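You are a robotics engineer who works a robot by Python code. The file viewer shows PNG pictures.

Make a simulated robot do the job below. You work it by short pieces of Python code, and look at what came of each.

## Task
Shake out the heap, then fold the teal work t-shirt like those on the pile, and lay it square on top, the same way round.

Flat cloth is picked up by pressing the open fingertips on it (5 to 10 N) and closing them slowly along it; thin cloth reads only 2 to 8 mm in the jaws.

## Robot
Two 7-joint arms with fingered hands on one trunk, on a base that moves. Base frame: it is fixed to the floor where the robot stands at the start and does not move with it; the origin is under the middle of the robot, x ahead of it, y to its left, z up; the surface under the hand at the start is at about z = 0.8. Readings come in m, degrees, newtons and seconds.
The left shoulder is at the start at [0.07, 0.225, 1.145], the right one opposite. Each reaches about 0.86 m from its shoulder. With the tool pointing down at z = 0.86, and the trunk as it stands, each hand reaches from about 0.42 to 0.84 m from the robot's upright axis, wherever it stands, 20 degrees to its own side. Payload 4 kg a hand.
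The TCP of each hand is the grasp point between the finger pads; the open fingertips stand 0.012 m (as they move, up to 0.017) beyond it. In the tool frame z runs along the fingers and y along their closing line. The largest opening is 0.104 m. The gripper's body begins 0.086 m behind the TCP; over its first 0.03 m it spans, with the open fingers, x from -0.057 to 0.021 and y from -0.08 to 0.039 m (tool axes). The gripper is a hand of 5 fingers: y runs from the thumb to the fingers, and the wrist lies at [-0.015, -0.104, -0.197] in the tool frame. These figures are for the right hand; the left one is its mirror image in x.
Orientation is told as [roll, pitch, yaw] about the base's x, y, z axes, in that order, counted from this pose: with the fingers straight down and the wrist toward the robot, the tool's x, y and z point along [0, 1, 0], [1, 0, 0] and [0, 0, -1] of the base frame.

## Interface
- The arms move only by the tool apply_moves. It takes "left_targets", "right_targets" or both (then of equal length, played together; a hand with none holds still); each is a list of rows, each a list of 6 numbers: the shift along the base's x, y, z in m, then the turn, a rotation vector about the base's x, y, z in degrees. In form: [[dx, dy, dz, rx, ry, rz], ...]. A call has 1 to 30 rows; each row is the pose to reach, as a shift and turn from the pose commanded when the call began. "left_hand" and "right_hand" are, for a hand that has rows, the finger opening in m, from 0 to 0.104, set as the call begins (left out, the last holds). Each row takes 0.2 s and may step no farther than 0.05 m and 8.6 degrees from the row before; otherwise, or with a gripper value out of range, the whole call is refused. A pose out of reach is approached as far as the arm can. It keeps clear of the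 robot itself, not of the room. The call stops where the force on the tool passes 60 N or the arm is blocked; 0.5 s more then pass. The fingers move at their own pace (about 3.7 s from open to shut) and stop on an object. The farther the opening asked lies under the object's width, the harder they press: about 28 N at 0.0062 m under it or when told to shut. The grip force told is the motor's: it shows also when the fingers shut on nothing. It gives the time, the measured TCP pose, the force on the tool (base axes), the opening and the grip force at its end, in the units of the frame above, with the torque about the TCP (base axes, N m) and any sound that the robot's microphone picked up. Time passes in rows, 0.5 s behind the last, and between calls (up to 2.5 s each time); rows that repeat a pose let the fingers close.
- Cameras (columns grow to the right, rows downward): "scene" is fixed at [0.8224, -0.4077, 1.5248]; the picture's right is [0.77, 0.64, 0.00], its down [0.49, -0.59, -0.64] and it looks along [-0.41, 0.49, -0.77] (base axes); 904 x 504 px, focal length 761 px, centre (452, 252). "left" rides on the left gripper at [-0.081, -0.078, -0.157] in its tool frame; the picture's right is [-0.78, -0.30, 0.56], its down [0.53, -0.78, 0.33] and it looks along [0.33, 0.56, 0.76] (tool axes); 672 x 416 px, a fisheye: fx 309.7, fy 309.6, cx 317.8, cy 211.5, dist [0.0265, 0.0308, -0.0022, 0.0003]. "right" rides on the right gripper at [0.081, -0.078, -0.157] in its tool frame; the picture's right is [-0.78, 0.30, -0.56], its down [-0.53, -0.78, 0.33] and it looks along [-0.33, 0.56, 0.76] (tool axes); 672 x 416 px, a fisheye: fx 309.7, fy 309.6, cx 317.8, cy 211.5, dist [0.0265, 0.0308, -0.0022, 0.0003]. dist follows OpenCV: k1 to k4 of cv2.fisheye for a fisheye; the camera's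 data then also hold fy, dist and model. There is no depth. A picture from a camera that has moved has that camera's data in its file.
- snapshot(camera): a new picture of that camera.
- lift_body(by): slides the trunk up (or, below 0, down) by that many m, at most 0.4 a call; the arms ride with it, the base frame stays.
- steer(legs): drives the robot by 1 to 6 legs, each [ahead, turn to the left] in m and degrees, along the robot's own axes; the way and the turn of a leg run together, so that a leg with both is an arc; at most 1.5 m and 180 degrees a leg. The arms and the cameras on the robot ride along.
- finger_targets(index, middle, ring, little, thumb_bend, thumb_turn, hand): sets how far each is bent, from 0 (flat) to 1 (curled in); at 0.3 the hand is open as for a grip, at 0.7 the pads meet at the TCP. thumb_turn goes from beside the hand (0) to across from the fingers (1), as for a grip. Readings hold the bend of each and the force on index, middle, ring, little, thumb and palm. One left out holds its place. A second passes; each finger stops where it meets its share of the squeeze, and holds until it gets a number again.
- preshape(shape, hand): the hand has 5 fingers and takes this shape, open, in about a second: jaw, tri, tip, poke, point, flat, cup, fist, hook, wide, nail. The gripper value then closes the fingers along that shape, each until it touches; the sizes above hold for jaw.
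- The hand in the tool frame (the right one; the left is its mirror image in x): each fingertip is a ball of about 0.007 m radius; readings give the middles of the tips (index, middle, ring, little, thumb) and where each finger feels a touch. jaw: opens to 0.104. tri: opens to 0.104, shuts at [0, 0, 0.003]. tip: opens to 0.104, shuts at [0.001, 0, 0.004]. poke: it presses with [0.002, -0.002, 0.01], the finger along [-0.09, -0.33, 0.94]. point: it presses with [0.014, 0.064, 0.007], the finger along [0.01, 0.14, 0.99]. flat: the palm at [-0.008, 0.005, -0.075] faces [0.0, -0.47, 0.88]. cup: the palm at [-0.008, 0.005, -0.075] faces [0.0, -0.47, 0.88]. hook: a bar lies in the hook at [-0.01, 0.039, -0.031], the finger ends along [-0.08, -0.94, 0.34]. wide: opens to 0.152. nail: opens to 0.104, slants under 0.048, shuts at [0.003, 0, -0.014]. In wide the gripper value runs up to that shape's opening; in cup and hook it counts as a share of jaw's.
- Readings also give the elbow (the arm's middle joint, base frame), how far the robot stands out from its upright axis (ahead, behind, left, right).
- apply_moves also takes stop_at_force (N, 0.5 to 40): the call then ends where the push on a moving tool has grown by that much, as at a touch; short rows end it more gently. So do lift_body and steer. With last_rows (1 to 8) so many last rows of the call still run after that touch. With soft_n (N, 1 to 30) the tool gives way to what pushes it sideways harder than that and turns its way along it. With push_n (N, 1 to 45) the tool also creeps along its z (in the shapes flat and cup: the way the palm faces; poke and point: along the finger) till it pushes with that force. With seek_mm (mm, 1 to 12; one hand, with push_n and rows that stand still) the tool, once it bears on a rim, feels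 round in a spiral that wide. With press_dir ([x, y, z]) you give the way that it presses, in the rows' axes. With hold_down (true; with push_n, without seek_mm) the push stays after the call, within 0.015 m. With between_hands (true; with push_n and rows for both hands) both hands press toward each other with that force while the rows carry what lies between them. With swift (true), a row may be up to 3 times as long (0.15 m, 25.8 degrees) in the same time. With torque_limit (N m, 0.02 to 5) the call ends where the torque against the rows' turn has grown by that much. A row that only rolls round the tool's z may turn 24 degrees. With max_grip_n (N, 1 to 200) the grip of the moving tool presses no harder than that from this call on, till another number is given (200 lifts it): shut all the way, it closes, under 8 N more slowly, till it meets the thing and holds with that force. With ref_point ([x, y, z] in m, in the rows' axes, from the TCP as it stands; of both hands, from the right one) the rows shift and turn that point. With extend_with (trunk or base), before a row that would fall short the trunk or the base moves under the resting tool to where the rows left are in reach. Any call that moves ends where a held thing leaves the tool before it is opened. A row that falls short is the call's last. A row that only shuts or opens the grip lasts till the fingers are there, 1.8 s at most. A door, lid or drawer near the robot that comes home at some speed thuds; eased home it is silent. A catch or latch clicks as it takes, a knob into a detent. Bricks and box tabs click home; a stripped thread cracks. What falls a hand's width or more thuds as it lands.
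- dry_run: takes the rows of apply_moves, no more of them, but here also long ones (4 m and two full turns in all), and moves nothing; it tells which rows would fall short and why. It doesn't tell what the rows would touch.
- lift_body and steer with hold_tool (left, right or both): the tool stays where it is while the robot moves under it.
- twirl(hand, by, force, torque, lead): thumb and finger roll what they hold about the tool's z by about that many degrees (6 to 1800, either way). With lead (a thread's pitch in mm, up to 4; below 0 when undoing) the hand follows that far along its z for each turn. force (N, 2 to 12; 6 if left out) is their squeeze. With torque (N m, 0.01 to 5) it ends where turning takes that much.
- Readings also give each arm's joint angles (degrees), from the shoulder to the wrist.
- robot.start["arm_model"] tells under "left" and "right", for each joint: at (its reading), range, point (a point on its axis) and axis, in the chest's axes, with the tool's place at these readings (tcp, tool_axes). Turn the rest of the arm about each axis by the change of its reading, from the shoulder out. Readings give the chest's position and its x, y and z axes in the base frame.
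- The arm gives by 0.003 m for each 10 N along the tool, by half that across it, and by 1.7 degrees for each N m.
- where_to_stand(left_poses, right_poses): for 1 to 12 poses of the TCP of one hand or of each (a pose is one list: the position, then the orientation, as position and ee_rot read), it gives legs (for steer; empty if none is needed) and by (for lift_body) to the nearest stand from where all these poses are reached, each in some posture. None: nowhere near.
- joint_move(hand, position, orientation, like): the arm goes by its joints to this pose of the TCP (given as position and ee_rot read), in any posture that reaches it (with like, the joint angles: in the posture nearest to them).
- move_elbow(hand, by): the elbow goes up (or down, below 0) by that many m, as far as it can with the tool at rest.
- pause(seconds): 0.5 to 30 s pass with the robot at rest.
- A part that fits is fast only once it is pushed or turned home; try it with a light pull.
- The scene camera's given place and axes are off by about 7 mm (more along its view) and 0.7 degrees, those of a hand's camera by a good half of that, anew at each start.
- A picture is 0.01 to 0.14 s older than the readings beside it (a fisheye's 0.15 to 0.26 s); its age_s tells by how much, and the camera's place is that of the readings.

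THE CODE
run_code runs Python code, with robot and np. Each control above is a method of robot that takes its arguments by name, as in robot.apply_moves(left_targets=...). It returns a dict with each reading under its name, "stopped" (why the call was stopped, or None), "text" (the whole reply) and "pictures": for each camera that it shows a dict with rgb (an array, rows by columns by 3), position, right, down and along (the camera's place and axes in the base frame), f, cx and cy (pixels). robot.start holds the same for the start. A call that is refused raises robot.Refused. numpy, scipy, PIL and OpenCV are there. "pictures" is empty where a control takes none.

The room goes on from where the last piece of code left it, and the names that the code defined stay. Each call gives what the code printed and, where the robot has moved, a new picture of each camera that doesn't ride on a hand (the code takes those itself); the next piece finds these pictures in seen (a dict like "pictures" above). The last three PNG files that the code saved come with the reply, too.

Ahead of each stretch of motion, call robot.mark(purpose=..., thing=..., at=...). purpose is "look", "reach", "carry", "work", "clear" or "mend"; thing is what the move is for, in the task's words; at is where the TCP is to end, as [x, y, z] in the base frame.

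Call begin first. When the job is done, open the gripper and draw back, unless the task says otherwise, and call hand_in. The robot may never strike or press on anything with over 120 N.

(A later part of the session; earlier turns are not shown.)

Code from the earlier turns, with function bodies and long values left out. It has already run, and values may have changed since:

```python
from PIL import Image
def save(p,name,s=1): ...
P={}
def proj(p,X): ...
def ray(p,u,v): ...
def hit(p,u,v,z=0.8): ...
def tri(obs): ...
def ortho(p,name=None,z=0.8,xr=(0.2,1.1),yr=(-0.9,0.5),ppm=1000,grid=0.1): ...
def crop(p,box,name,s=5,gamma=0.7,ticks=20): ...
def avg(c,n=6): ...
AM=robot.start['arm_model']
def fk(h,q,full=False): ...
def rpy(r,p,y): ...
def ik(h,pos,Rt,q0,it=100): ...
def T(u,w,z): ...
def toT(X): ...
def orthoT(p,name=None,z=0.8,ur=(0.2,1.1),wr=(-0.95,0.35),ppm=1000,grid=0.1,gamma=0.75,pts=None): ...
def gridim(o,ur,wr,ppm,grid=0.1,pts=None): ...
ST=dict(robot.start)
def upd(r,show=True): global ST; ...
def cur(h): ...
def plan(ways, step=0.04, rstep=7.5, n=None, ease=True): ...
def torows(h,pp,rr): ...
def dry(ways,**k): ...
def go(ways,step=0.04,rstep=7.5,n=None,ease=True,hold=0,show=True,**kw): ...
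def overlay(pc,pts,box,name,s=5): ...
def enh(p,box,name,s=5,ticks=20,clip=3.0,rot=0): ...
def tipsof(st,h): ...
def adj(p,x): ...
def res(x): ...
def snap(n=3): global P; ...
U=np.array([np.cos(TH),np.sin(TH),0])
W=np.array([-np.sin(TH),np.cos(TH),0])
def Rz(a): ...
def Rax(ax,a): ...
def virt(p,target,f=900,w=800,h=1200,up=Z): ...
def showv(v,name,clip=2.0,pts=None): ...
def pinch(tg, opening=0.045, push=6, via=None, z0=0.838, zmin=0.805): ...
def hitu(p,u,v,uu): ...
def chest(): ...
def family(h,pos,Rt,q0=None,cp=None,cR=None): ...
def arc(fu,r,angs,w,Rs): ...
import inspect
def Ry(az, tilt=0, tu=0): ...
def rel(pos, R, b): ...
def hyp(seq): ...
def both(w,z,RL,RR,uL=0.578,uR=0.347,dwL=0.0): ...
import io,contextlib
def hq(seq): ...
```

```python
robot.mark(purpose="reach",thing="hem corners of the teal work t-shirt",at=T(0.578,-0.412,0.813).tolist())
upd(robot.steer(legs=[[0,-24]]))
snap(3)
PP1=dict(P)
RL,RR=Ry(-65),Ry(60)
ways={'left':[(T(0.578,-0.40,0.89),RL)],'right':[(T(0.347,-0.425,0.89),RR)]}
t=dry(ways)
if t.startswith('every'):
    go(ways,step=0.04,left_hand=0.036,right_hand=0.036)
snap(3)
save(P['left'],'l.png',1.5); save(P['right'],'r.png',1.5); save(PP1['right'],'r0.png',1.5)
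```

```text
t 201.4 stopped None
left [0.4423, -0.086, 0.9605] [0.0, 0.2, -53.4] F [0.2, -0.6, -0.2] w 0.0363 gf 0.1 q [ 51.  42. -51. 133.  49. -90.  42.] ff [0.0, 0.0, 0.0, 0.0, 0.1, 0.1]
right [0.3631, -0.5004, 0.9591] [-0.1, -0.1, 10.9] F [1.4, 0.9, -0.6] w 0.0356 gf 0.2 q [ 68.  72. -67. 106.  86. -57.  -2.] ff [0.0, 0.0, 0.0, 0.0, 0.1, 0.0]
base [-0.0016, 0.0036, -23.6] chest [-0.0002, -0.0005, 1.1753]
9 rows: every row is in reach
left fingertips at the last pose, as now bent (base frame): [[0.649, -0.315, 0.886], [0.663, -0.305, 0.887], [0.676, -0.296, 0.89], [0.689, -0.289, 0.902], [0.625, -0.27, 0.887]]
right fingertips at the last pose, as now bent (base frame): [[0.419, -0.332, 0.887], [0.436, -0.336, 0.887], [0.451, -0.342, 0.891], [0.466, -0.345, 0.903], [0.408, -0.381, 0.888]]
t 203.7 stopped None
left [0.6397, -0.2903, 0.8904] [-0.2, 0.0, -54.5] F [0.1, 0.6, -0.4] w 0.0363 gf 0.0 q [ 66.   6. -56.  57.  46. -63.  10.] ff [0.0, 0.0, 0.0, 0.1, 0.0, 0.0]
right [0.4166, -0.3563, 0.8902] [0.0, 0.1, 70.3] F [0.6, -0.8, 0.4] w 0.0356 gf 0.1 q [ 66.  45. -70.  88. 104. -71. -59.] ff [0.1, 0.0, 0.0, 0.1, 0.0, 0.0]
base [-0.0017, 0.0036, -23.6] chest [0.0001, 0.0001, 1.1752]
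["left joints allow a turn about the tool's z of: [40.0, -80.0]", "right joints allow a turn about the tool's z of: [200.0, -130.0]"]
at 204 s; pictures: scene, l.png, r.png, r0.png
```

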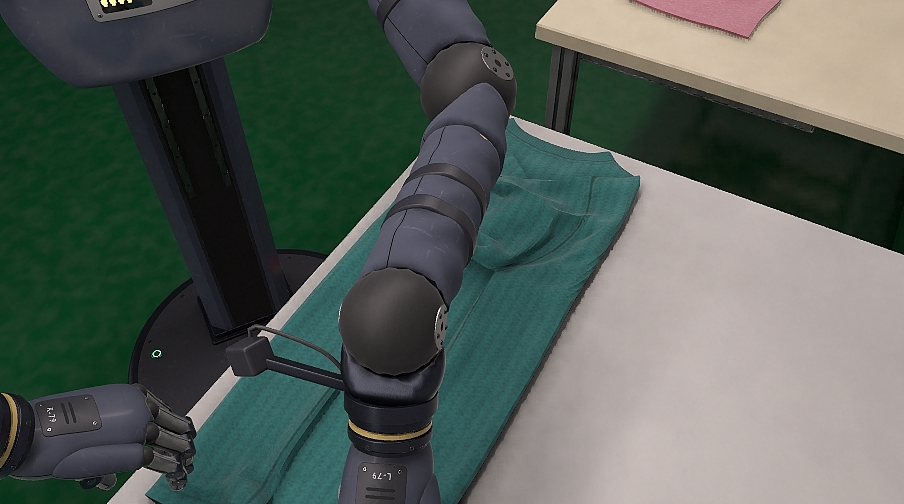

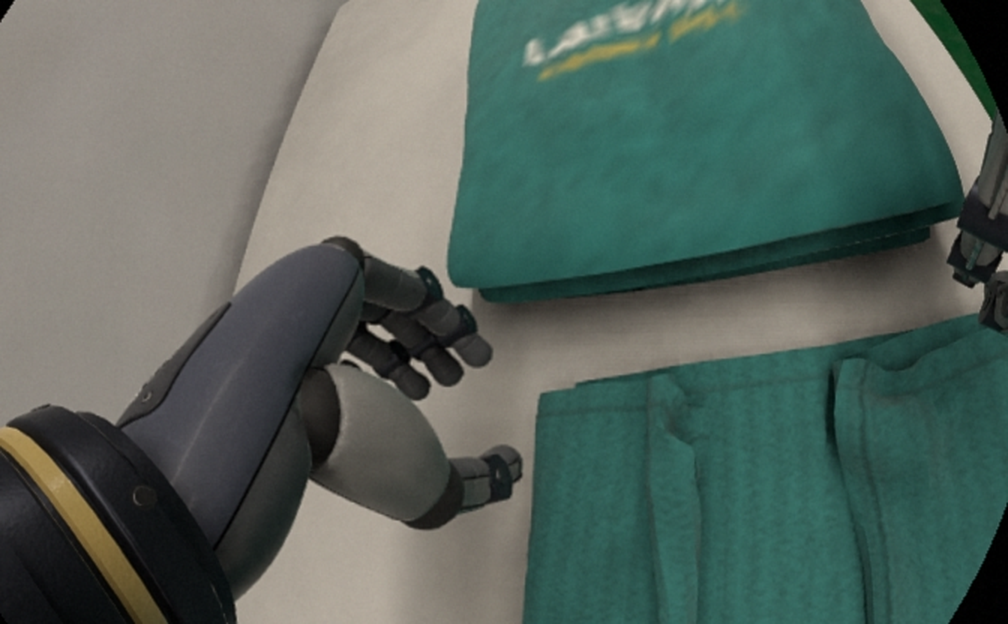

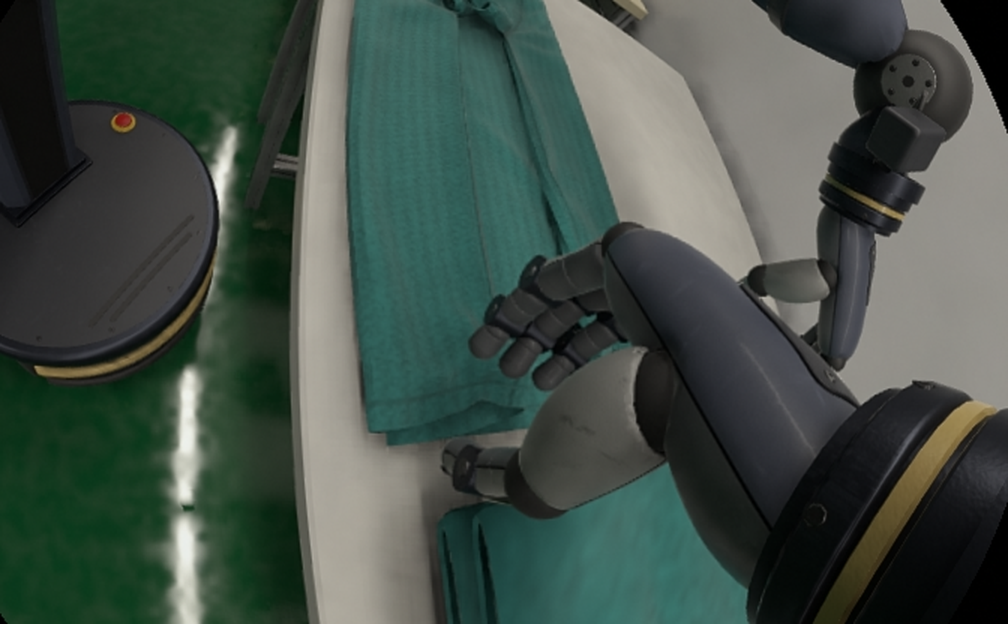

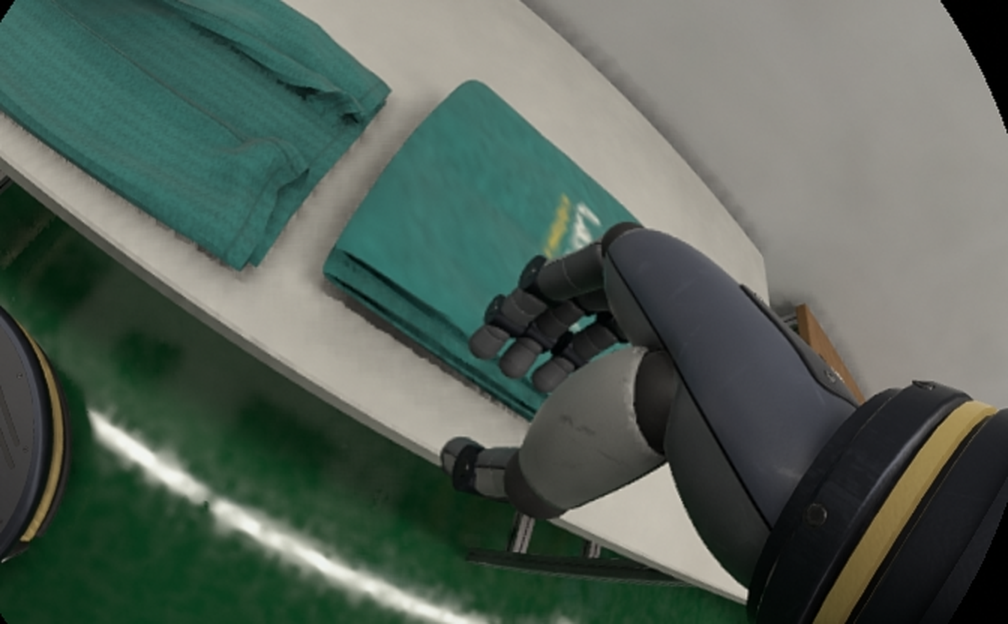

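```python
orthoT(P['left'],'ol.png',z=0.805,ur=(0.28,0.68),wr=(-0.58,-0.28),ppm=2200,grid=0.05)
orthoT(P['right'],'or.png',z=0.805,ur=(0.28,0.68),wr=(-0.58,-0.28),ppm=2200,grid=0.05)
a=Image.open('ol.png');b=Image.open('or.png');c=Image.new('RGB',(a.width*2,a.height));c.paste(a,(0,0));c.paste(b,(a.width,0));c.save('o2.png')
s=1.5
print('far corner',toT(tri([(P['left'],540/s,394/s),(PP1['right'],390/s,92/s)])[0]) if False else tri([(P['left'],540/s,394/s),(PP1['right'],390/s,92/s)]))
for p,x,y in [(P['left'],540,394),(P['left'],575,382),(P['right'],369,432),(P['right'],387,445)]:
    print(toT(hit(p,x/s,y/s,0.808)))
```

```text
far corner (array([ 0.661, -0.312,  0.804]), [0.0020112607287542236, 0.0020112607287542947])
[ 0.592 -0.421  0.808]
[ 0.57  -0.426  0.808]
[ 0.333 -0.427  0.808]
[ 0.343 -0.434  0.808]
at 204 s; pictures: ol.png, or.png, o2.png
```

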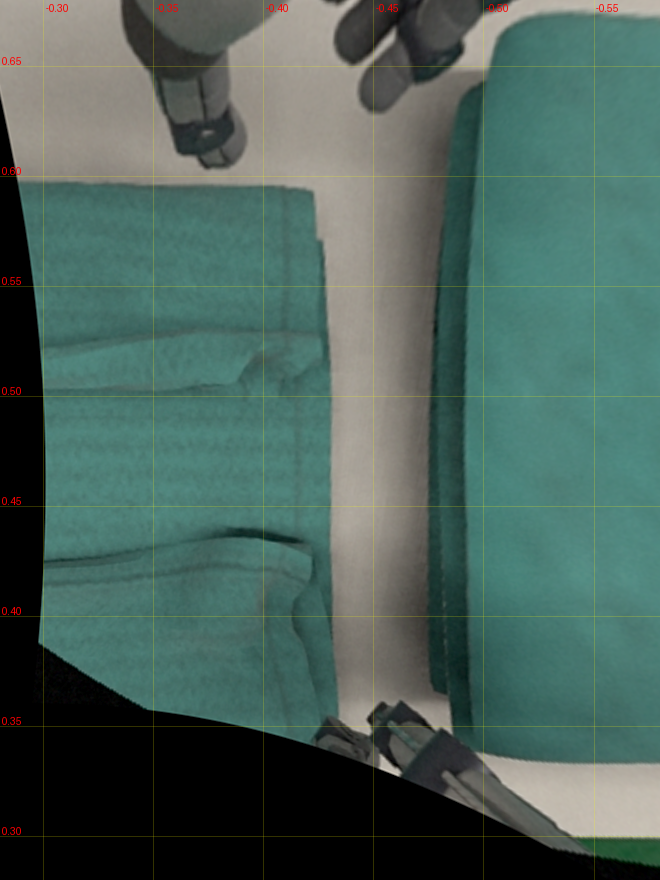

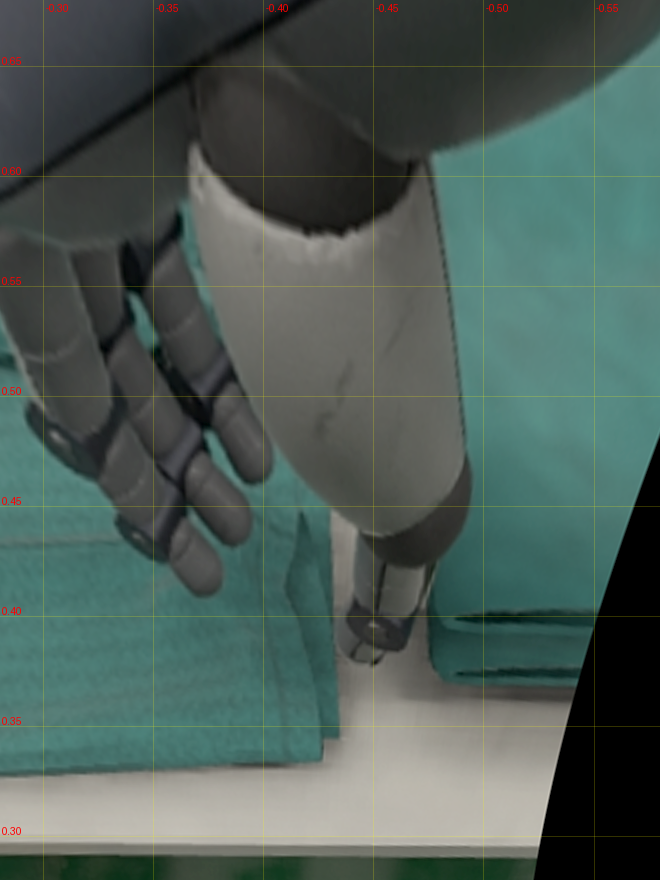

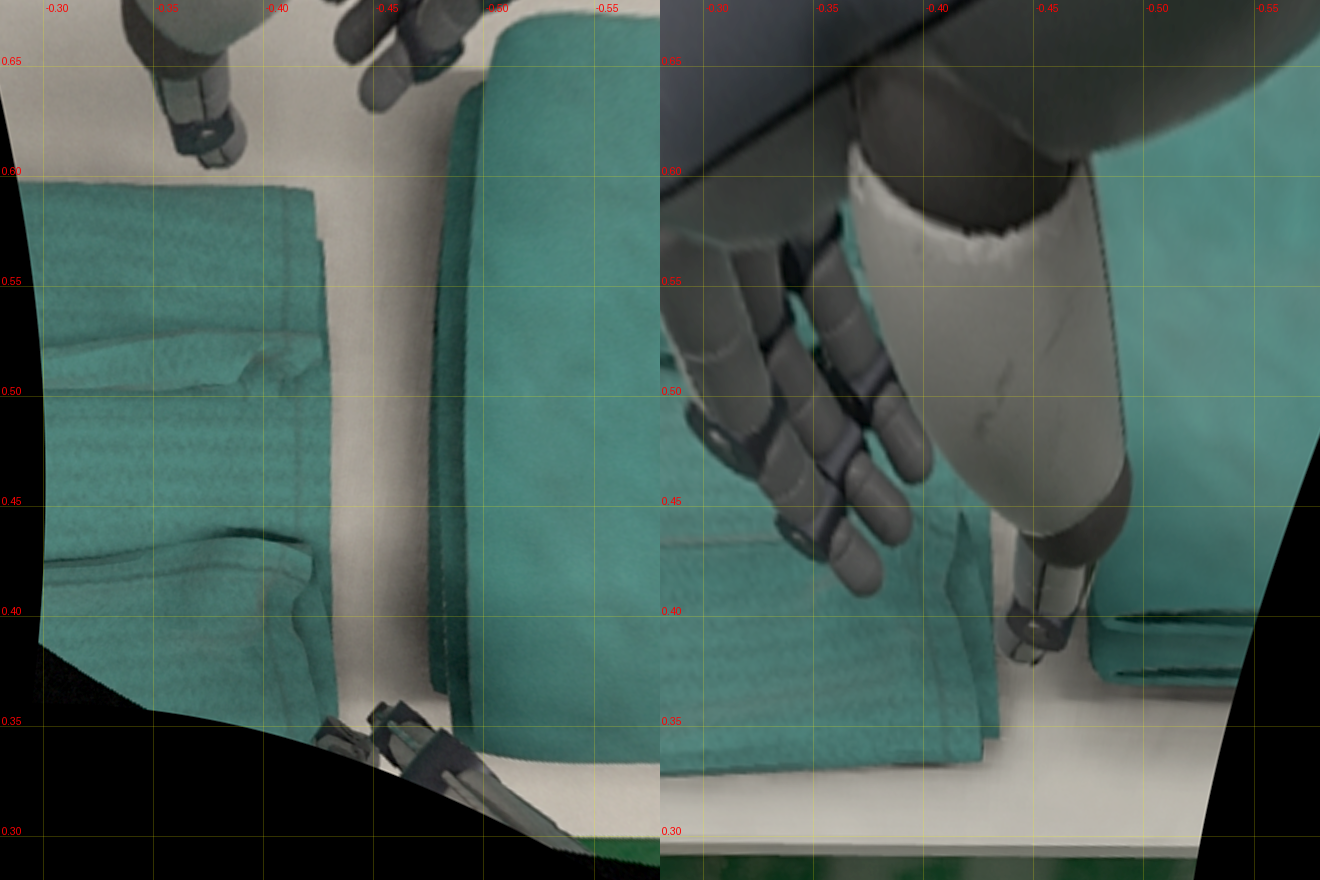

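```python
robot.mark(purpose="reach",thing="hem corners of the teal work t-shirt",at=T(0.572,-0.401,0.815).tolist())
def pinch2(tg,push=6,z0=0.832,zmin=0.805):
    ways={h:[(T(u,w,z0),R)] for h,(u,w,R) in tg.items()}
    t=dry(ways)
    if not t.startswith('every'): return False
    go(ways,step=0.03,show=False)
    r=go({h:[(T(u,w,zmin),R)] for h,(u,w,R) in tg.items()},step=0.006,ease=False,stop_at_force=5,show=False)
    print('touch',[(h,toT(cur(h)[0]),ST[h+'_contact_force']) for h in tg],r['stopped'])
    upd(robot.apply_moves(push_n=push,**{h+'_targets':[[0]*6]*3 for h in tg}),False)
    print('press',[(h,toT(cur(h)[0]),ST[h+'_contact_force']) for h in tg])
    upd(robot.apply_moves(push_n=push,**{h+'_targets':[[0]*6]*3 for h in tg},**{h+'_hand':0.0 for h in tg}))
    return True
pinch2({'left':(0.572,-0.401,RL),'right':(0.353,-0.406,RR)})
snap(3)
save(P['left'],'l.png',1.5); save(P['right'],'r.png',1.5)
```

```text
2 rows: every row is in reach
left fingertips at the last pose, as now bent (base frame): [[0.643, -0.318, 0.828], [0.657, -0.308, 0.829], [0.67, -0.299, 0.832], [0.684, -0.292, 0.844], [0.619, -0.273, 0.829]]
right fingertips at the last pose, as now bent (base frame): [[0.422, -0.312, 0.828], [0.438, -0.317, 0.828], [0.454, -0.322, 0.832], [0.469, -0.326, 0.844], [0.411, -0.362, 0.829]]
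touch [('left', array([ 0.572, -0.401,  0.815]), [1.5, -0.1, 2.3]), ('right', array([ 0.352, -0.406,  0.815]), [1.5, -1.0, 1.8])] stopped in row 5 (right hand): the force on the tool changed by as much as was asked; the commanded pose now lies on the row's line, as far along as the tool got
press [('left', array([ 0.571, -0.401,  0.814]), [2.0, 0.4, 3.5]), ('right', array([ 0.353, -0.406,  0.815]), [2.2, -1.2, 5.7])]
t 211.1 stopped stopped in row 3 (left hand): the force on the tool passed its limit at 91 N (the readings are from after the stop); the commanded pose is now the measured one
left [0.6332, -0.2941, 0.8148] [-0.2, 0.0, -55.0] F [0.0, 0.3, 3.0] w 0.0 gf 28.1 q [ 61.   4. -59.  50.  45. -54.   8.] ff [0.0, 0.0, 0.0, 0.0, 0.1, 0.0]
right [0.4195, -0.3375, 0.8149] [-0.1, -0.1, 70.2] F [-0.2, 0.6, 3.5] w 0.0 gf 28.1 q [ 59.  42. -71.  85. 100. -65. -62.] ff [0.0, 0.0, 0.0, 0.1, 0.0, 0.0]
base [-0.0016, 0.0036, -23.6] chest [-0.0003, 0.0002, 1.1753]
at 211 s; hardest force stop 91 N; pictures: scene, l.png, r.png
```

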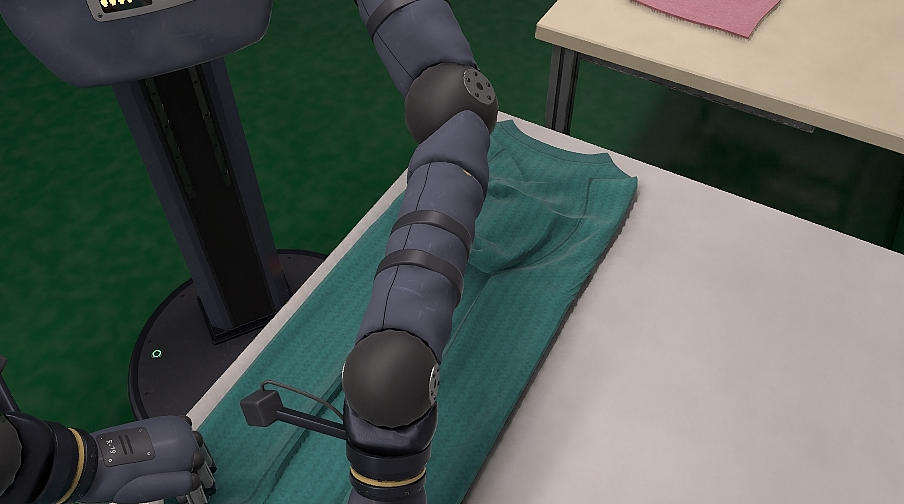

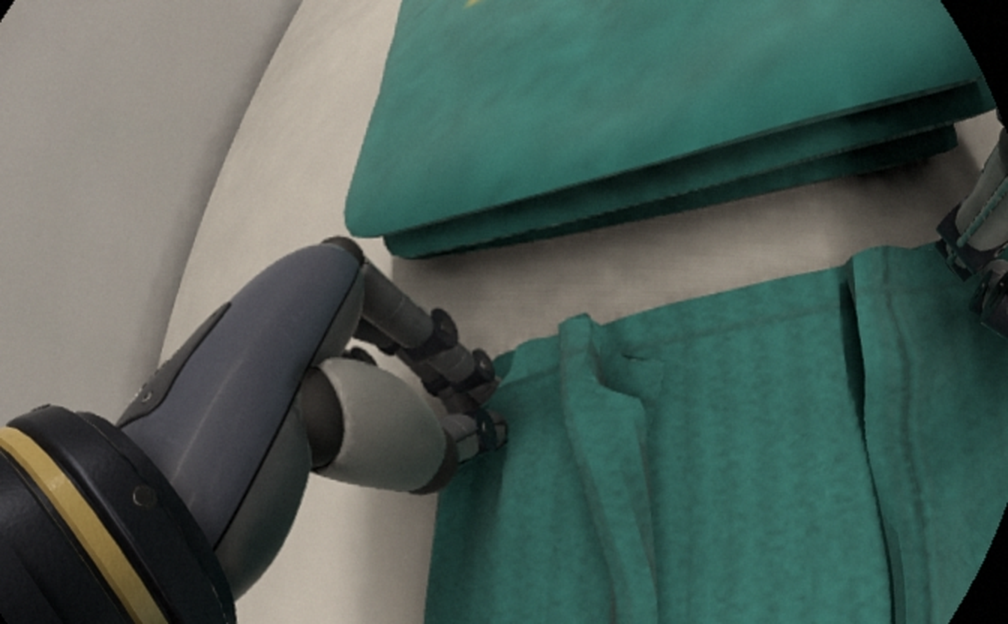

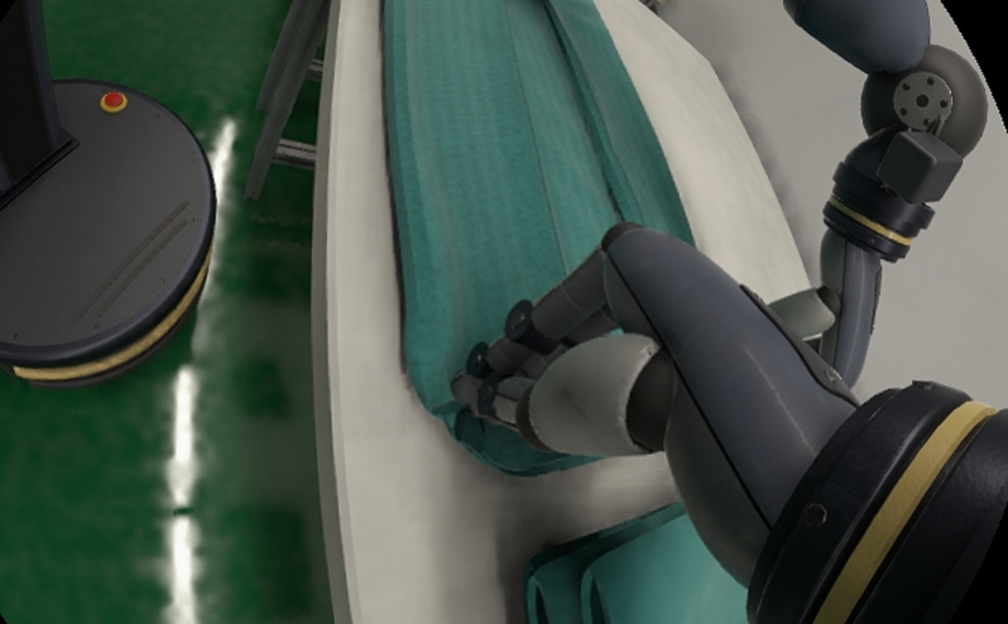

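```python
print(ST['text'][:2500])
robot.mark(purpose="work",thing="teal work t-shirt (fold the hem up to the shoulders)",at=T(0.572,0.19,0.85).tolist())
def bothA(w,z): return {'left':(T(0.573,w+0.005,z),RL),'right':(T(0.351,w,z),RR)}
def toways(seq): return {h:[d[h] for d in seq] for h in seq[0]}
ways=toways([bothA(-0.395,0.85),bothA(-0.355,0.905)])
t=dry(ways)
if t.startswith('every'): go(ways,step=0.025)
snap(3)
save(P['left'],'l.png',1.5); save(P['right'],'r.png',1.5)
```

```text
time: 211.1
left_position: [0.6332, -0.2941, 0.8148]
left_ee_rot: [-0.2, 0.0, -55.0]
left_contact_force: [0.0, 0.3, 3.0]
left_mean force: [1.74, -1.38, 5.82]
left_wrist_torque: [0.13, 0.06, -0.07]
left_grip_width: 0.0
left_grip_force: 28.1
left_shape: jaw
left_bend: [0.7, 0.7, 0.72, 0.72, 0.7, 1.0]
left_finger forces: [0.0, 0.0, 0.0, 0.0, 0.1, 0.0]
left_fingertips: [[-0.0075, 0.0041, 0.0037], [0.0083, 0.0033, 0.0051], [0.0272, -0.0009, 0.0005], [0.0427, 0.0007, -0.0116], [0.0005, -0.0106, 0.002]]
left_joint angles: [60.6, 4.0, -59.2, 50.2, 45.4, -53.7, 8.1]
left_elbow: [0.425, 0.066, 1.022]
right_position: [0.4195, -0.3375, 0.8149]
right_ee_rot: [-0.1, -0.1, 70.2]
right_contact_force: [-0.2, 0.6, 3.5]
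right_mean force: [2.13, 0.52, 5.99]
right_wrist_torque: [-0.13, 0.02, -0.02]
right_grip_width: 0.0
right_grip_force: 28.1
right_shape: jaw
right_bend: [0.7, 0.71, 0.72, 0.72, 0.7, 1.0]
right_finger forces: [0.0, 0.0, 0.0, 0.1, 0.0, 0.0]
right_fingertips: [[0.0061, 0.0022, 0.0035], [-0.0096, 0.001, 0.0041], [-0.0273, -0.0003, 0.0004], [-0.043, 0.0031, -0.0124], [-0.0011, 0.002, 0.0022]]
right_joint angles: [58.7, 41.5, -71.2, 84.8, 99.9, -64.8, -62.4]
right_elbow: [0.098, -0.512, 1.046]
left joints allow a turn about the tool's z of: [30.0, -70.0]
right joints allow a turn about the tool's z of: [200.0, -130.0]
trunk travel left (down, up): [-0.67, 0.27]
robot x, y, heading: [-0.0016, 0.0036, -23.6]
stands out: [0.75, 0.27, 0.31, 0.51]
chest position: [-0.0003, 0.0002, 1.1753]
chest axes: [[0.9156, -0.4022, 0.0005], [0.4022, 0.9156, -0.0001], [-0.0004, 0.0003, 1.0]]
stops so far: 1, the hardest at 91 N
stopped in row 3 (left hand): the force on the tool passed its limit at 91 N (the readings are from after the stop); the commanded pose is now the measured one
4 rows: every row is in reach
left fingertips at the last pose, as now bent (base frame): [[0.623, -0.251, 0.9], [0.636, -0.241, 0.899], [0.648, -0.227, 0.904], [0.662, -0.219, 0.916], [0.62, -0.235, 0.901]]
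right fingertips at the last pose, as now bent (base frame): [[0.403, -0.283, 0.9], [0.418, -0.289, 0.9], [0.434, -0.296, 0.904], [0.45, -0.3, 0.916], [0.41, -0.285, 0.902]]
t 213.0 stopped None
left [0.6261, -0.2433, 0.9033] [-0.2, 0.0, -55.0] F [1.8, 0.6, -0.2] w 0.0 gf 27.8 q [ 62.  15. -55.  72.  47. -68.  14.] ff [0.0, 0.0, 0.1, 0.0, 0.0, 0.0]
right [0.4091, -0.2874, 0.9043] [0.0, -0.1, 70.2] F [0.3, -0.3, 0.3] w 0.0 gf 2.6 q [ 65.  42. -69.  98.  98. -69. -46.] ff [0.1, 0.0, 0.0, 0.0, 0.1, 0.1]
base [-0.0016, 0.0036, -23.6] chest [0.0003, -0.0004, 1.1753]
["left joints allow a turn about the tool's z of: [60.0, -100.0]", "right joints allow a turn about the tool's z of: [190.0, -140.0]", 'stops so far: 1, the hardest at 91 N']
at 213 s; pictures: scene, l.png, r.png
```

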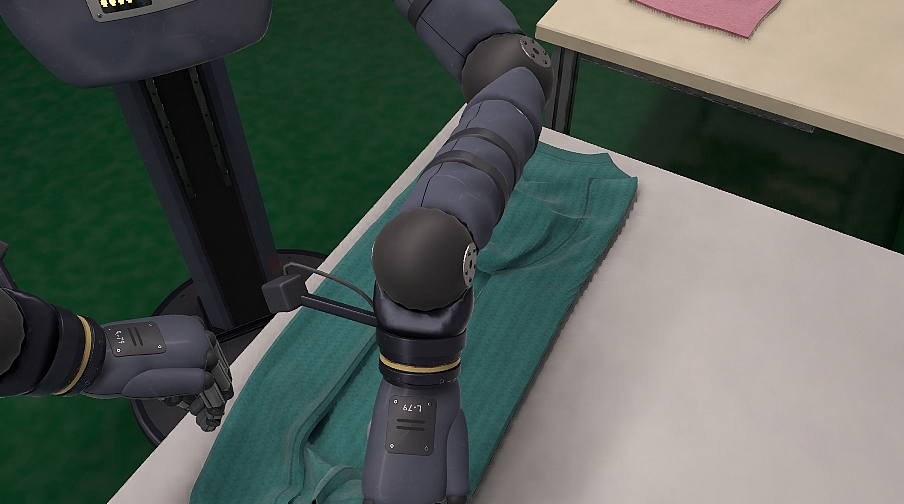

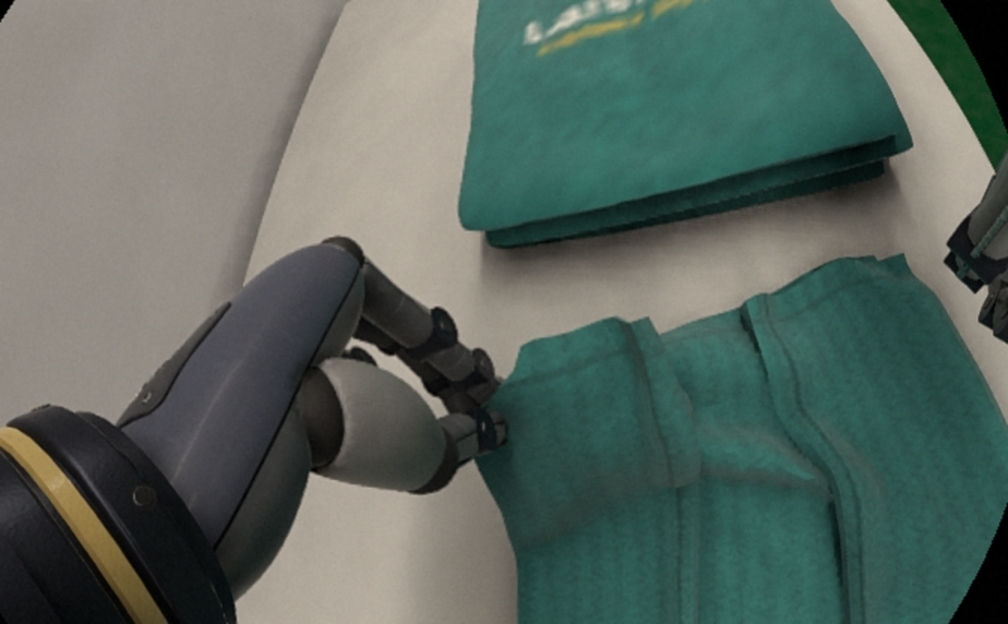

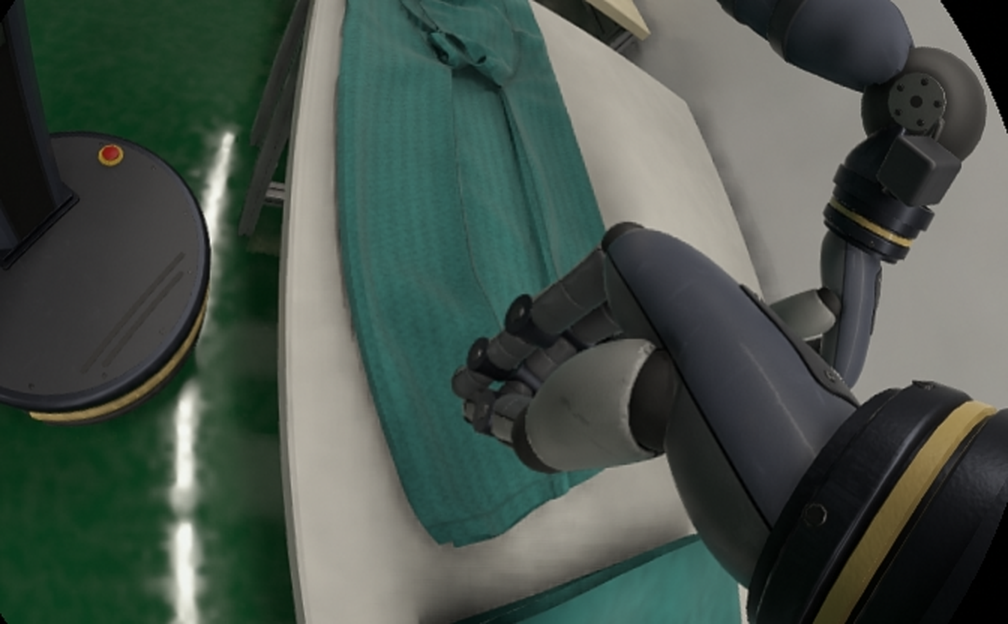

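```python
orthoT(P['left'],'ol.png',z=0.808,ur=(0.28,0.68),wr=(-0.52,-0.17),ppm=2000,grid=0.05)
orthoT(P['right'],'or.png',z=0.808,ur=(0.28,0.68),wr=(-0.52,-0.17),ppm=2000,grid=0.05)
a=Image.open('ol.png');b=Image.open('or.png');c=Image.new('RGB',(a.width*2,a.height));c.paste(a,(0,0));c.paste(b,(a.width,0));c.save('o2.png')
import os; os.remove('ol.png'); os.remove('or.png')
s=1.5
X,e=tri([(P['left'],904/s,255/s),(P['right'],438/s,543/s)]); print(toT(X),e)
print(ST['right_fingertips'],ST['left_fingertips'])
enh(P['left'],(260,150,420,330),'lz.png',5)
```

```text
[ 0.376 -0.423  0.814] [0.0021921979263243778, 0.00219219792632425]
[[0.0078, 0.0044, 0.0042], [-0.0114, 0.0023, 0.0027], [-0.027, 0.0037, -0.0002], [-0.0423, 0.0063, -0.0116], [-0.0012, -0.0022, 0.0013]] [[-0.0075, 0.0041, 0.0037], [0.0083, 0.0033, 0.0051], [0.0272, -0.0009, 0.0005], [0.0427, 0.0007, -0.0116], [0.0004, -0.0091, 0.0032]]
at 213 s; pictures: o2.png, lz.png
```

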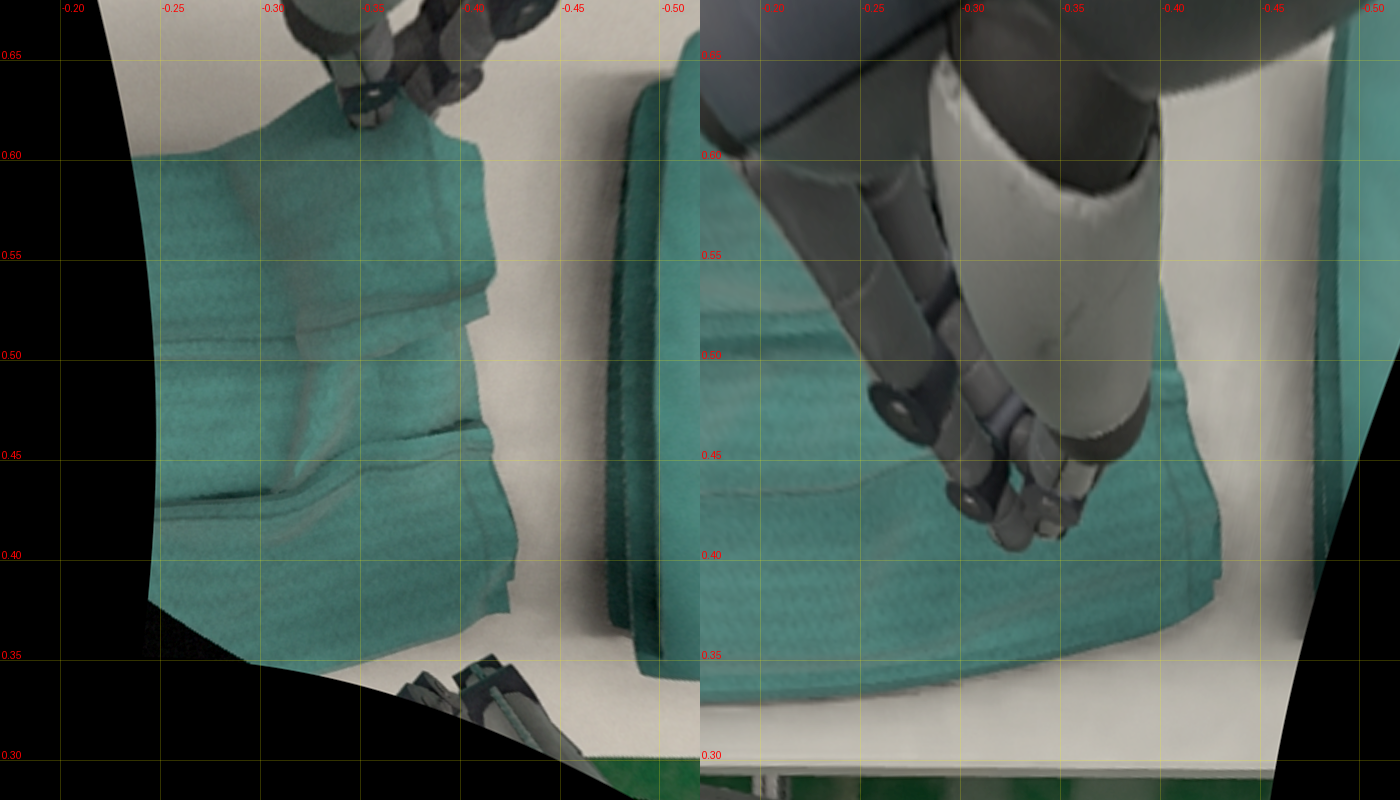

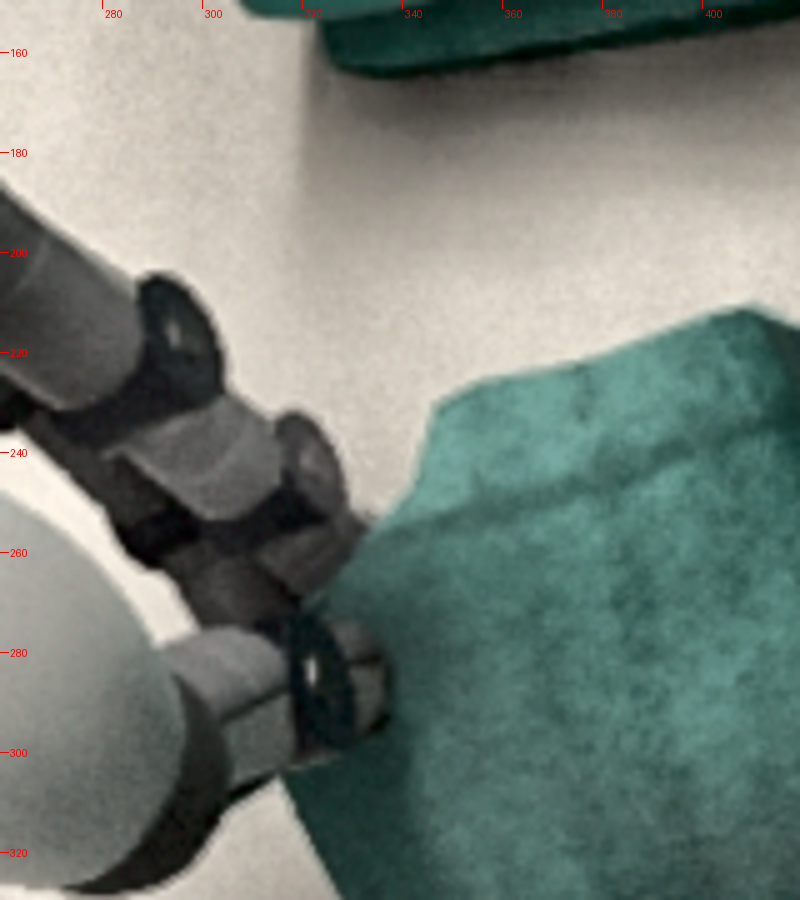

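```python
robot.mark(purpose="mend",thing="near hem corner of the teal work t-shirt",at=T(0.391,-0.399,0.815).tolist())
RR=Ry(68)
def pinch3(tg,opening,via,push=6,z0=0.832,zmin=0.805,mg=18,step=0.025):
    ways={h:via[h]+[(T(u,w,z0),R)] for h,(u,w,R) in tg.items()}
    t=dry(ways)
    if not t.startswith('every'): return False
    go(ways,step=step,show=False,hold=0,**{h+'_hand':opening for h in tg})
    print('open',[ST[h+'_grip_width'] for h in tg])
    r=go({h:[(T(u,w,zmin),R)] for h,(u,w,R) in tg.items()},step=0.006,ease=False,stop_at_force=5,show=False)
    print('touch',[(h,toT(cur(h)[0]),ST[h+'_contact_force'],ST[h+'_grip_width']) for h in tg],r['stopped'])
    if len(tg)>1:
        upd(robot.apply_moves(push_n=push,**{h+'_targets':[[0]*6]*3 for h in tg}),False)
        print('press',[(h,toT(cur(h)[0]),ST[h+'_contact_force']) for h in tg])
    upd(robot.apply_moves(push_n=push,max_grip_n=mg,**{h+'_targets':[[0]*6]*3 for h in tg},**{h+'_hand':0.0 for h in tg}))
    print([ST[h+'_fingertips'] for h in tg])
    return True
pinch3({'right':(0.391,-0.399,RR)},0.042,{'right':[(T(0.385,-0.392,0.865),RR)]},step=0.018)
snap(3)
save(P['left'],'l.png',1.5); save(P['right'],'r.png',1.5)
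```

```text
4 rows: every row is in reach
right fingertips at the last pose, as now bent (base frame): [[0.448, -0.317, 0.827], [0.467, -0.323, 0.828], [0.482, -0.325, 0.831], [0.498, -0.326, 0.843], [0.456, -0.325, 0.83]]
open [0.0406]
touch [('right', array([ 0.391, -0.399,  0.815]), [0.1, 0.0, 2.5], 0.0413)] stopped in row 5 (right hand): the force on the tool changed by as much as was asked; the commanded pose now lies on the row's line, as far along as the tool got
t 219.9 stopped None
left [0.6256, -0.2428, 0.9039] [-0.2, 0.0, -55.0] F [1.4, 1.2, 0.4] w 0.0 gf 28.4 q [ 62.  15. -55.  72.  47. -68.  14.] ff [0.1, 0.0, 0.1, 0.1, 0.1, 0.1]
right [0.4554, -0.323, 0.8148] [-0.2, -0.1, 78.4] F [0.9, 0.3, 5.8] w 0.0 gf 18.5 q [ 61.  32. -70.  73. 101. -72. -72.] ff [0.0, 0.0, 0.0, 0.0, 0.0, 0.0]
base [-0.0016, 0.0036, -23.6] chest [-0.0005, 0.0003, 1.1755]
[[[0.0051, 0.0029, 0.0046], [-0.0113, 0.0049, 0.0036], [-0.0279, 0.0016, -0.0006], [-0.0419, 0.0015, -0.0121], [-0.0021, -0.0094, 0.0042]]]
at 223 s; pictures: scene, l.png, r.png
```

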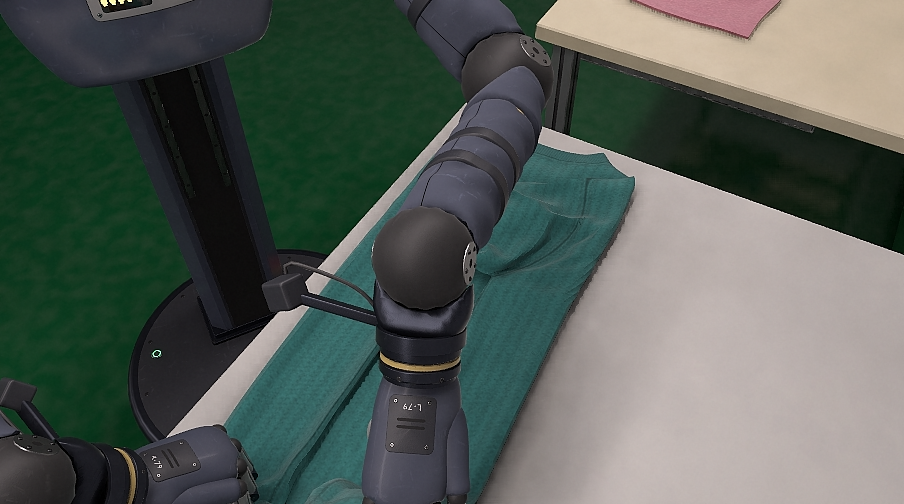

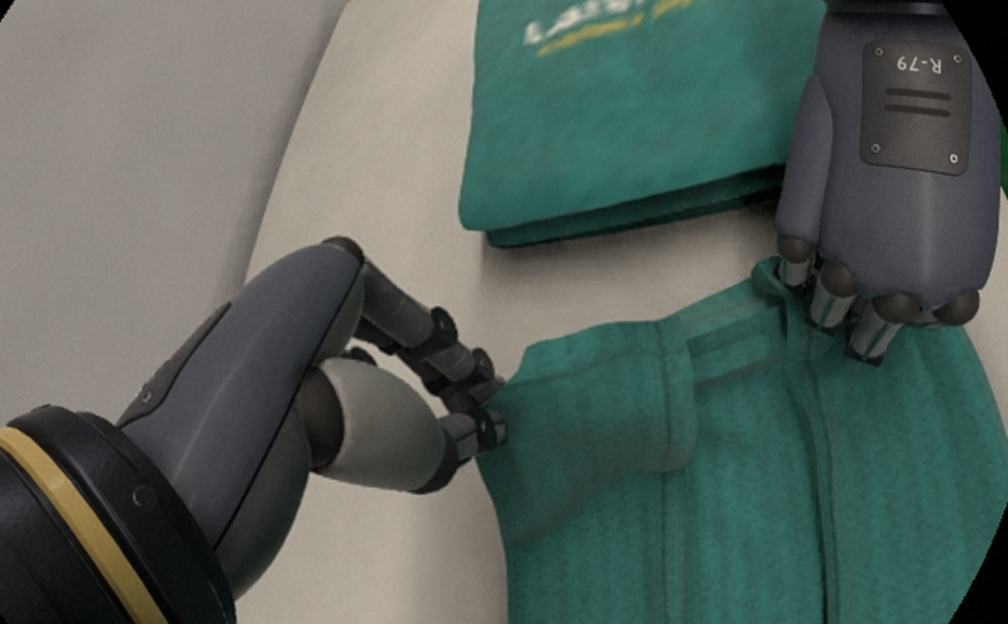

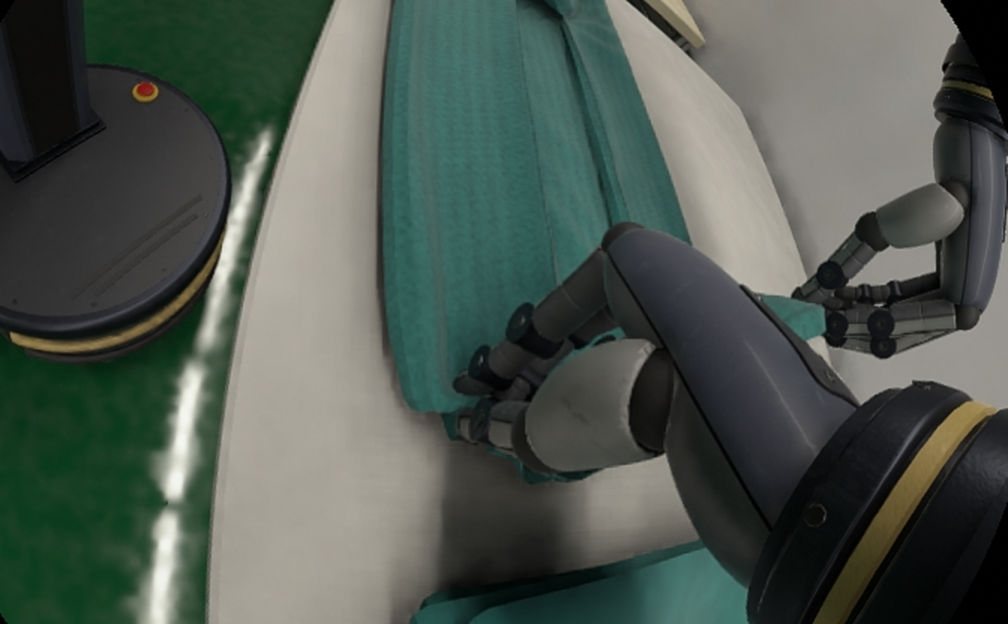

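```python
robot.mark(purpose="work",thing="teal work t-shirt (fold the hem up to the shoulders)",at=T(0.355,0.19,0.85).tolist())
RR=Ry(62)
ways={'left':[(T(0.574,-0.348,0.907),RL),(T(0.576,-0.32,0.94),RL)],'right':[(T(0.375,-0.38,0.865),Ry(66)),(T(0.358,-0.32,0.94),RR)]}
t=dry(ways)
if t.startswith('every'): go(ways,step=0.025)
snap(3)
save(P['left'],'l.png',1.5); save(P['right'],'r.png',1.5)
```

```text
5 rows: every row is in reach
left fingertips at the last pose, as now bent (base frame): [[0.62, -0.22, 0.936], [0.634, -0.212, 0.935], [0.645, -0.197, 0.94], [0.659, -0.189, 0.952], [0.619, -0.206, 0.937]]
right fingertips at the last pose, as now bent (base frame): [[0.404, -0.247, 0.932], [0.421, -0.25, 0.932], [0.436, -0.259, 0.936], [0.449, -0.264, 0.948], [0.408, -0.262, 0.932]]
t 225.3 stopped None
left [0.6242, -0.2129, 0.9398] [-0.2, 0.0, -55.0] F [0.7, -1.2, 0.0] w 0.0 gf 28.4 q [ 63.  20. -53.  80.  50. -73.  14.] ff [0.1, 0.0, 0.1, 0.1, 0.0, 0.0]
right [0.4088, -0.2519, 0.9368] [0.0, 0.1, 72.4] F [1.2, -0.2, -0.2] w 0.0 gf 18.4 q [ 69.  39. -69. 101.  98. -71. -40.] ff [0.1, 0.0, 0.0, 0.1, 0.0, 0.1]
base [-0.0016, 0.0036, -23.6] chest [0.0004, -0.0003, 1.1752]
["left joints allow a turn about the tool's z of: [70.0, -120.0]", "right joints allow a turn about the tool's z of: [210.0, -150.0]", 'stops so far: 1, the hardest at 91 N']
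at 225 s; pictures: scene, l.png, r.png
```

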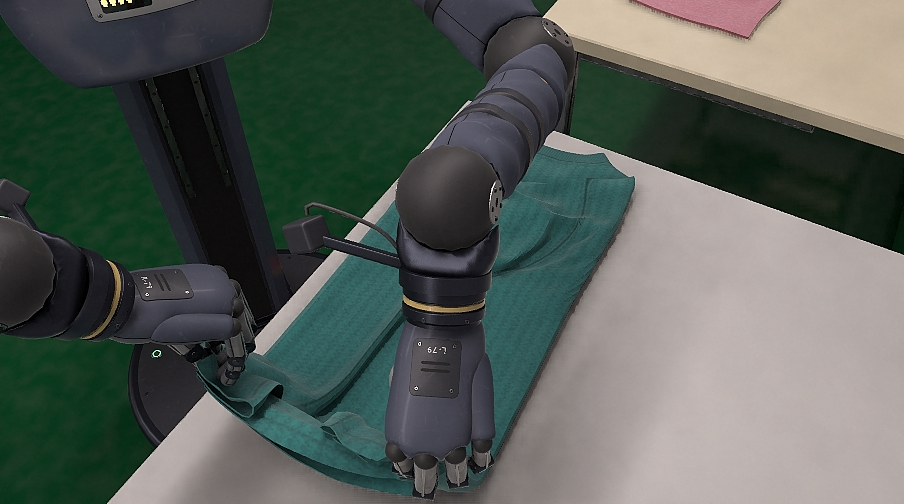

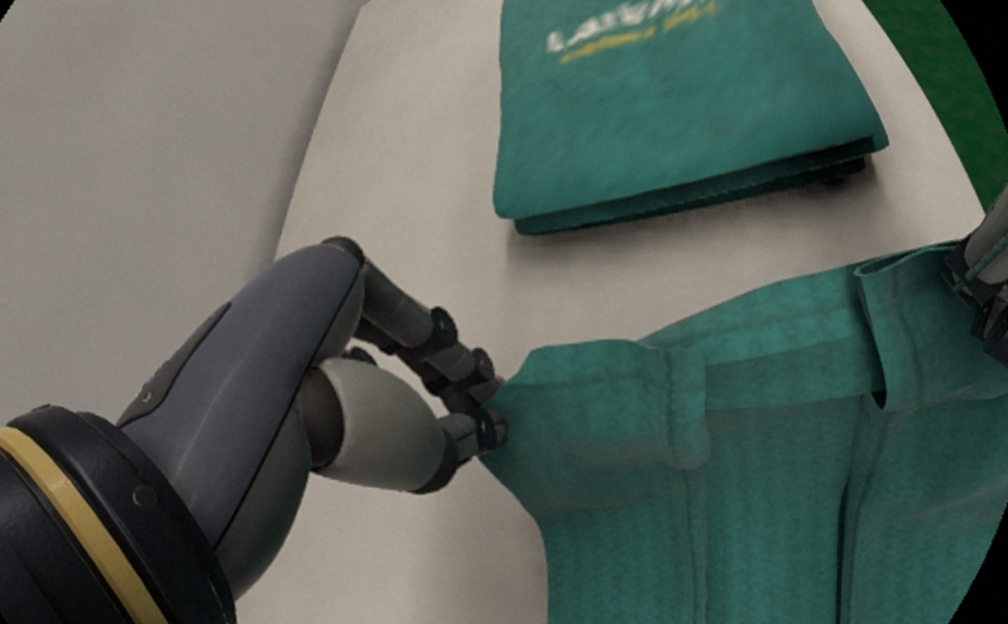

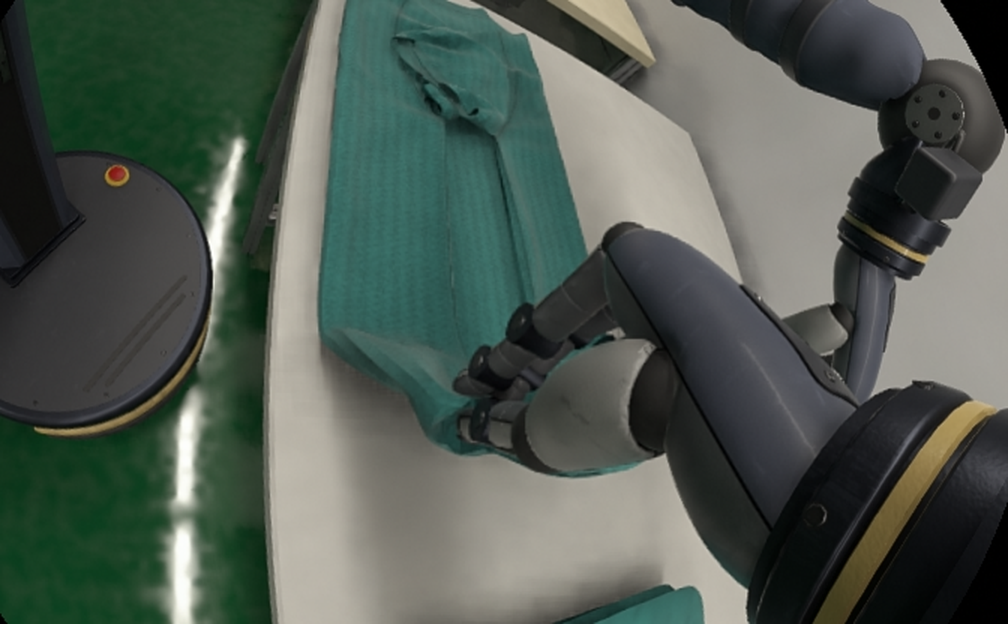

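```python
def bothA(w,z,uL=0.584,uR=0.341): return {'left':(T(uL,w,z),RL),'right':(T(uR,w,z),RR)}
ways=toways([bothA(-0.235,1.01),bothA(-0.12,1.075)])
t=dry(ways)
if t.startswith('every'): go(ways,step=0.03)
snap(3)
save(P['left'],'l.png',1.5); save(P['right'],'r.png',1.5); enh(P['scene'],(150,100,700,504),'s.png',2.4)
```

```text
8 rows: every row is in reach
left fingertips at the last pose, as now bent (base frame): [[0.592, -0.022, 1.071], [0.606, -0.014, 1.07], [0.617, 0.002, 1.075], [0.631, 0.009, 1.087], [0.59, -0.008, 1.072]]
right fingertips at the last pose, as now bent (base frame): [[0.352, -0.053, 1.071], [0.369, -0.056, 1.07], [0.384, -0.065, 1.075], [0.397, -0.07, 1.086], [0.356, -0.068, 1.071]]
t 227.9 stopped None
left [0.5958, -0.0151, 1.0748] [0.3, -0.1, -54.5] F [-1.0, -0.2, 0.2] w 0.0 gf 28.3 q [ 64.  48. -36. 107.  71. -90.  13.] ff [0.1, 0.0, 0.0, 0.0, 0.0, 0.0]
right [0.3574, -0.0578, 1.075] [0.2, 0.1, 72.1] F [2.0, -0.2, 0.7] w 0.0 gf 18.3 q [ 86.  16. -68. 113.  94. -74.   1.] ff [0.0, 0.0, 0.1, 0.0, 0.0, 0.0]
base [-0.0016, 0.0036, -23.6] chest [0.0004, -0.0003, 1.1765]
["left joints allow a turn about the tool's z of: [160.0, -180.0]", "right joints allow a turn about the tool's z of: [170.0, -170.0]", 'stops so far: 1, the hardest at 91 N']
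at 231 s; pictures: scene, l.png, r.png, s.png
```

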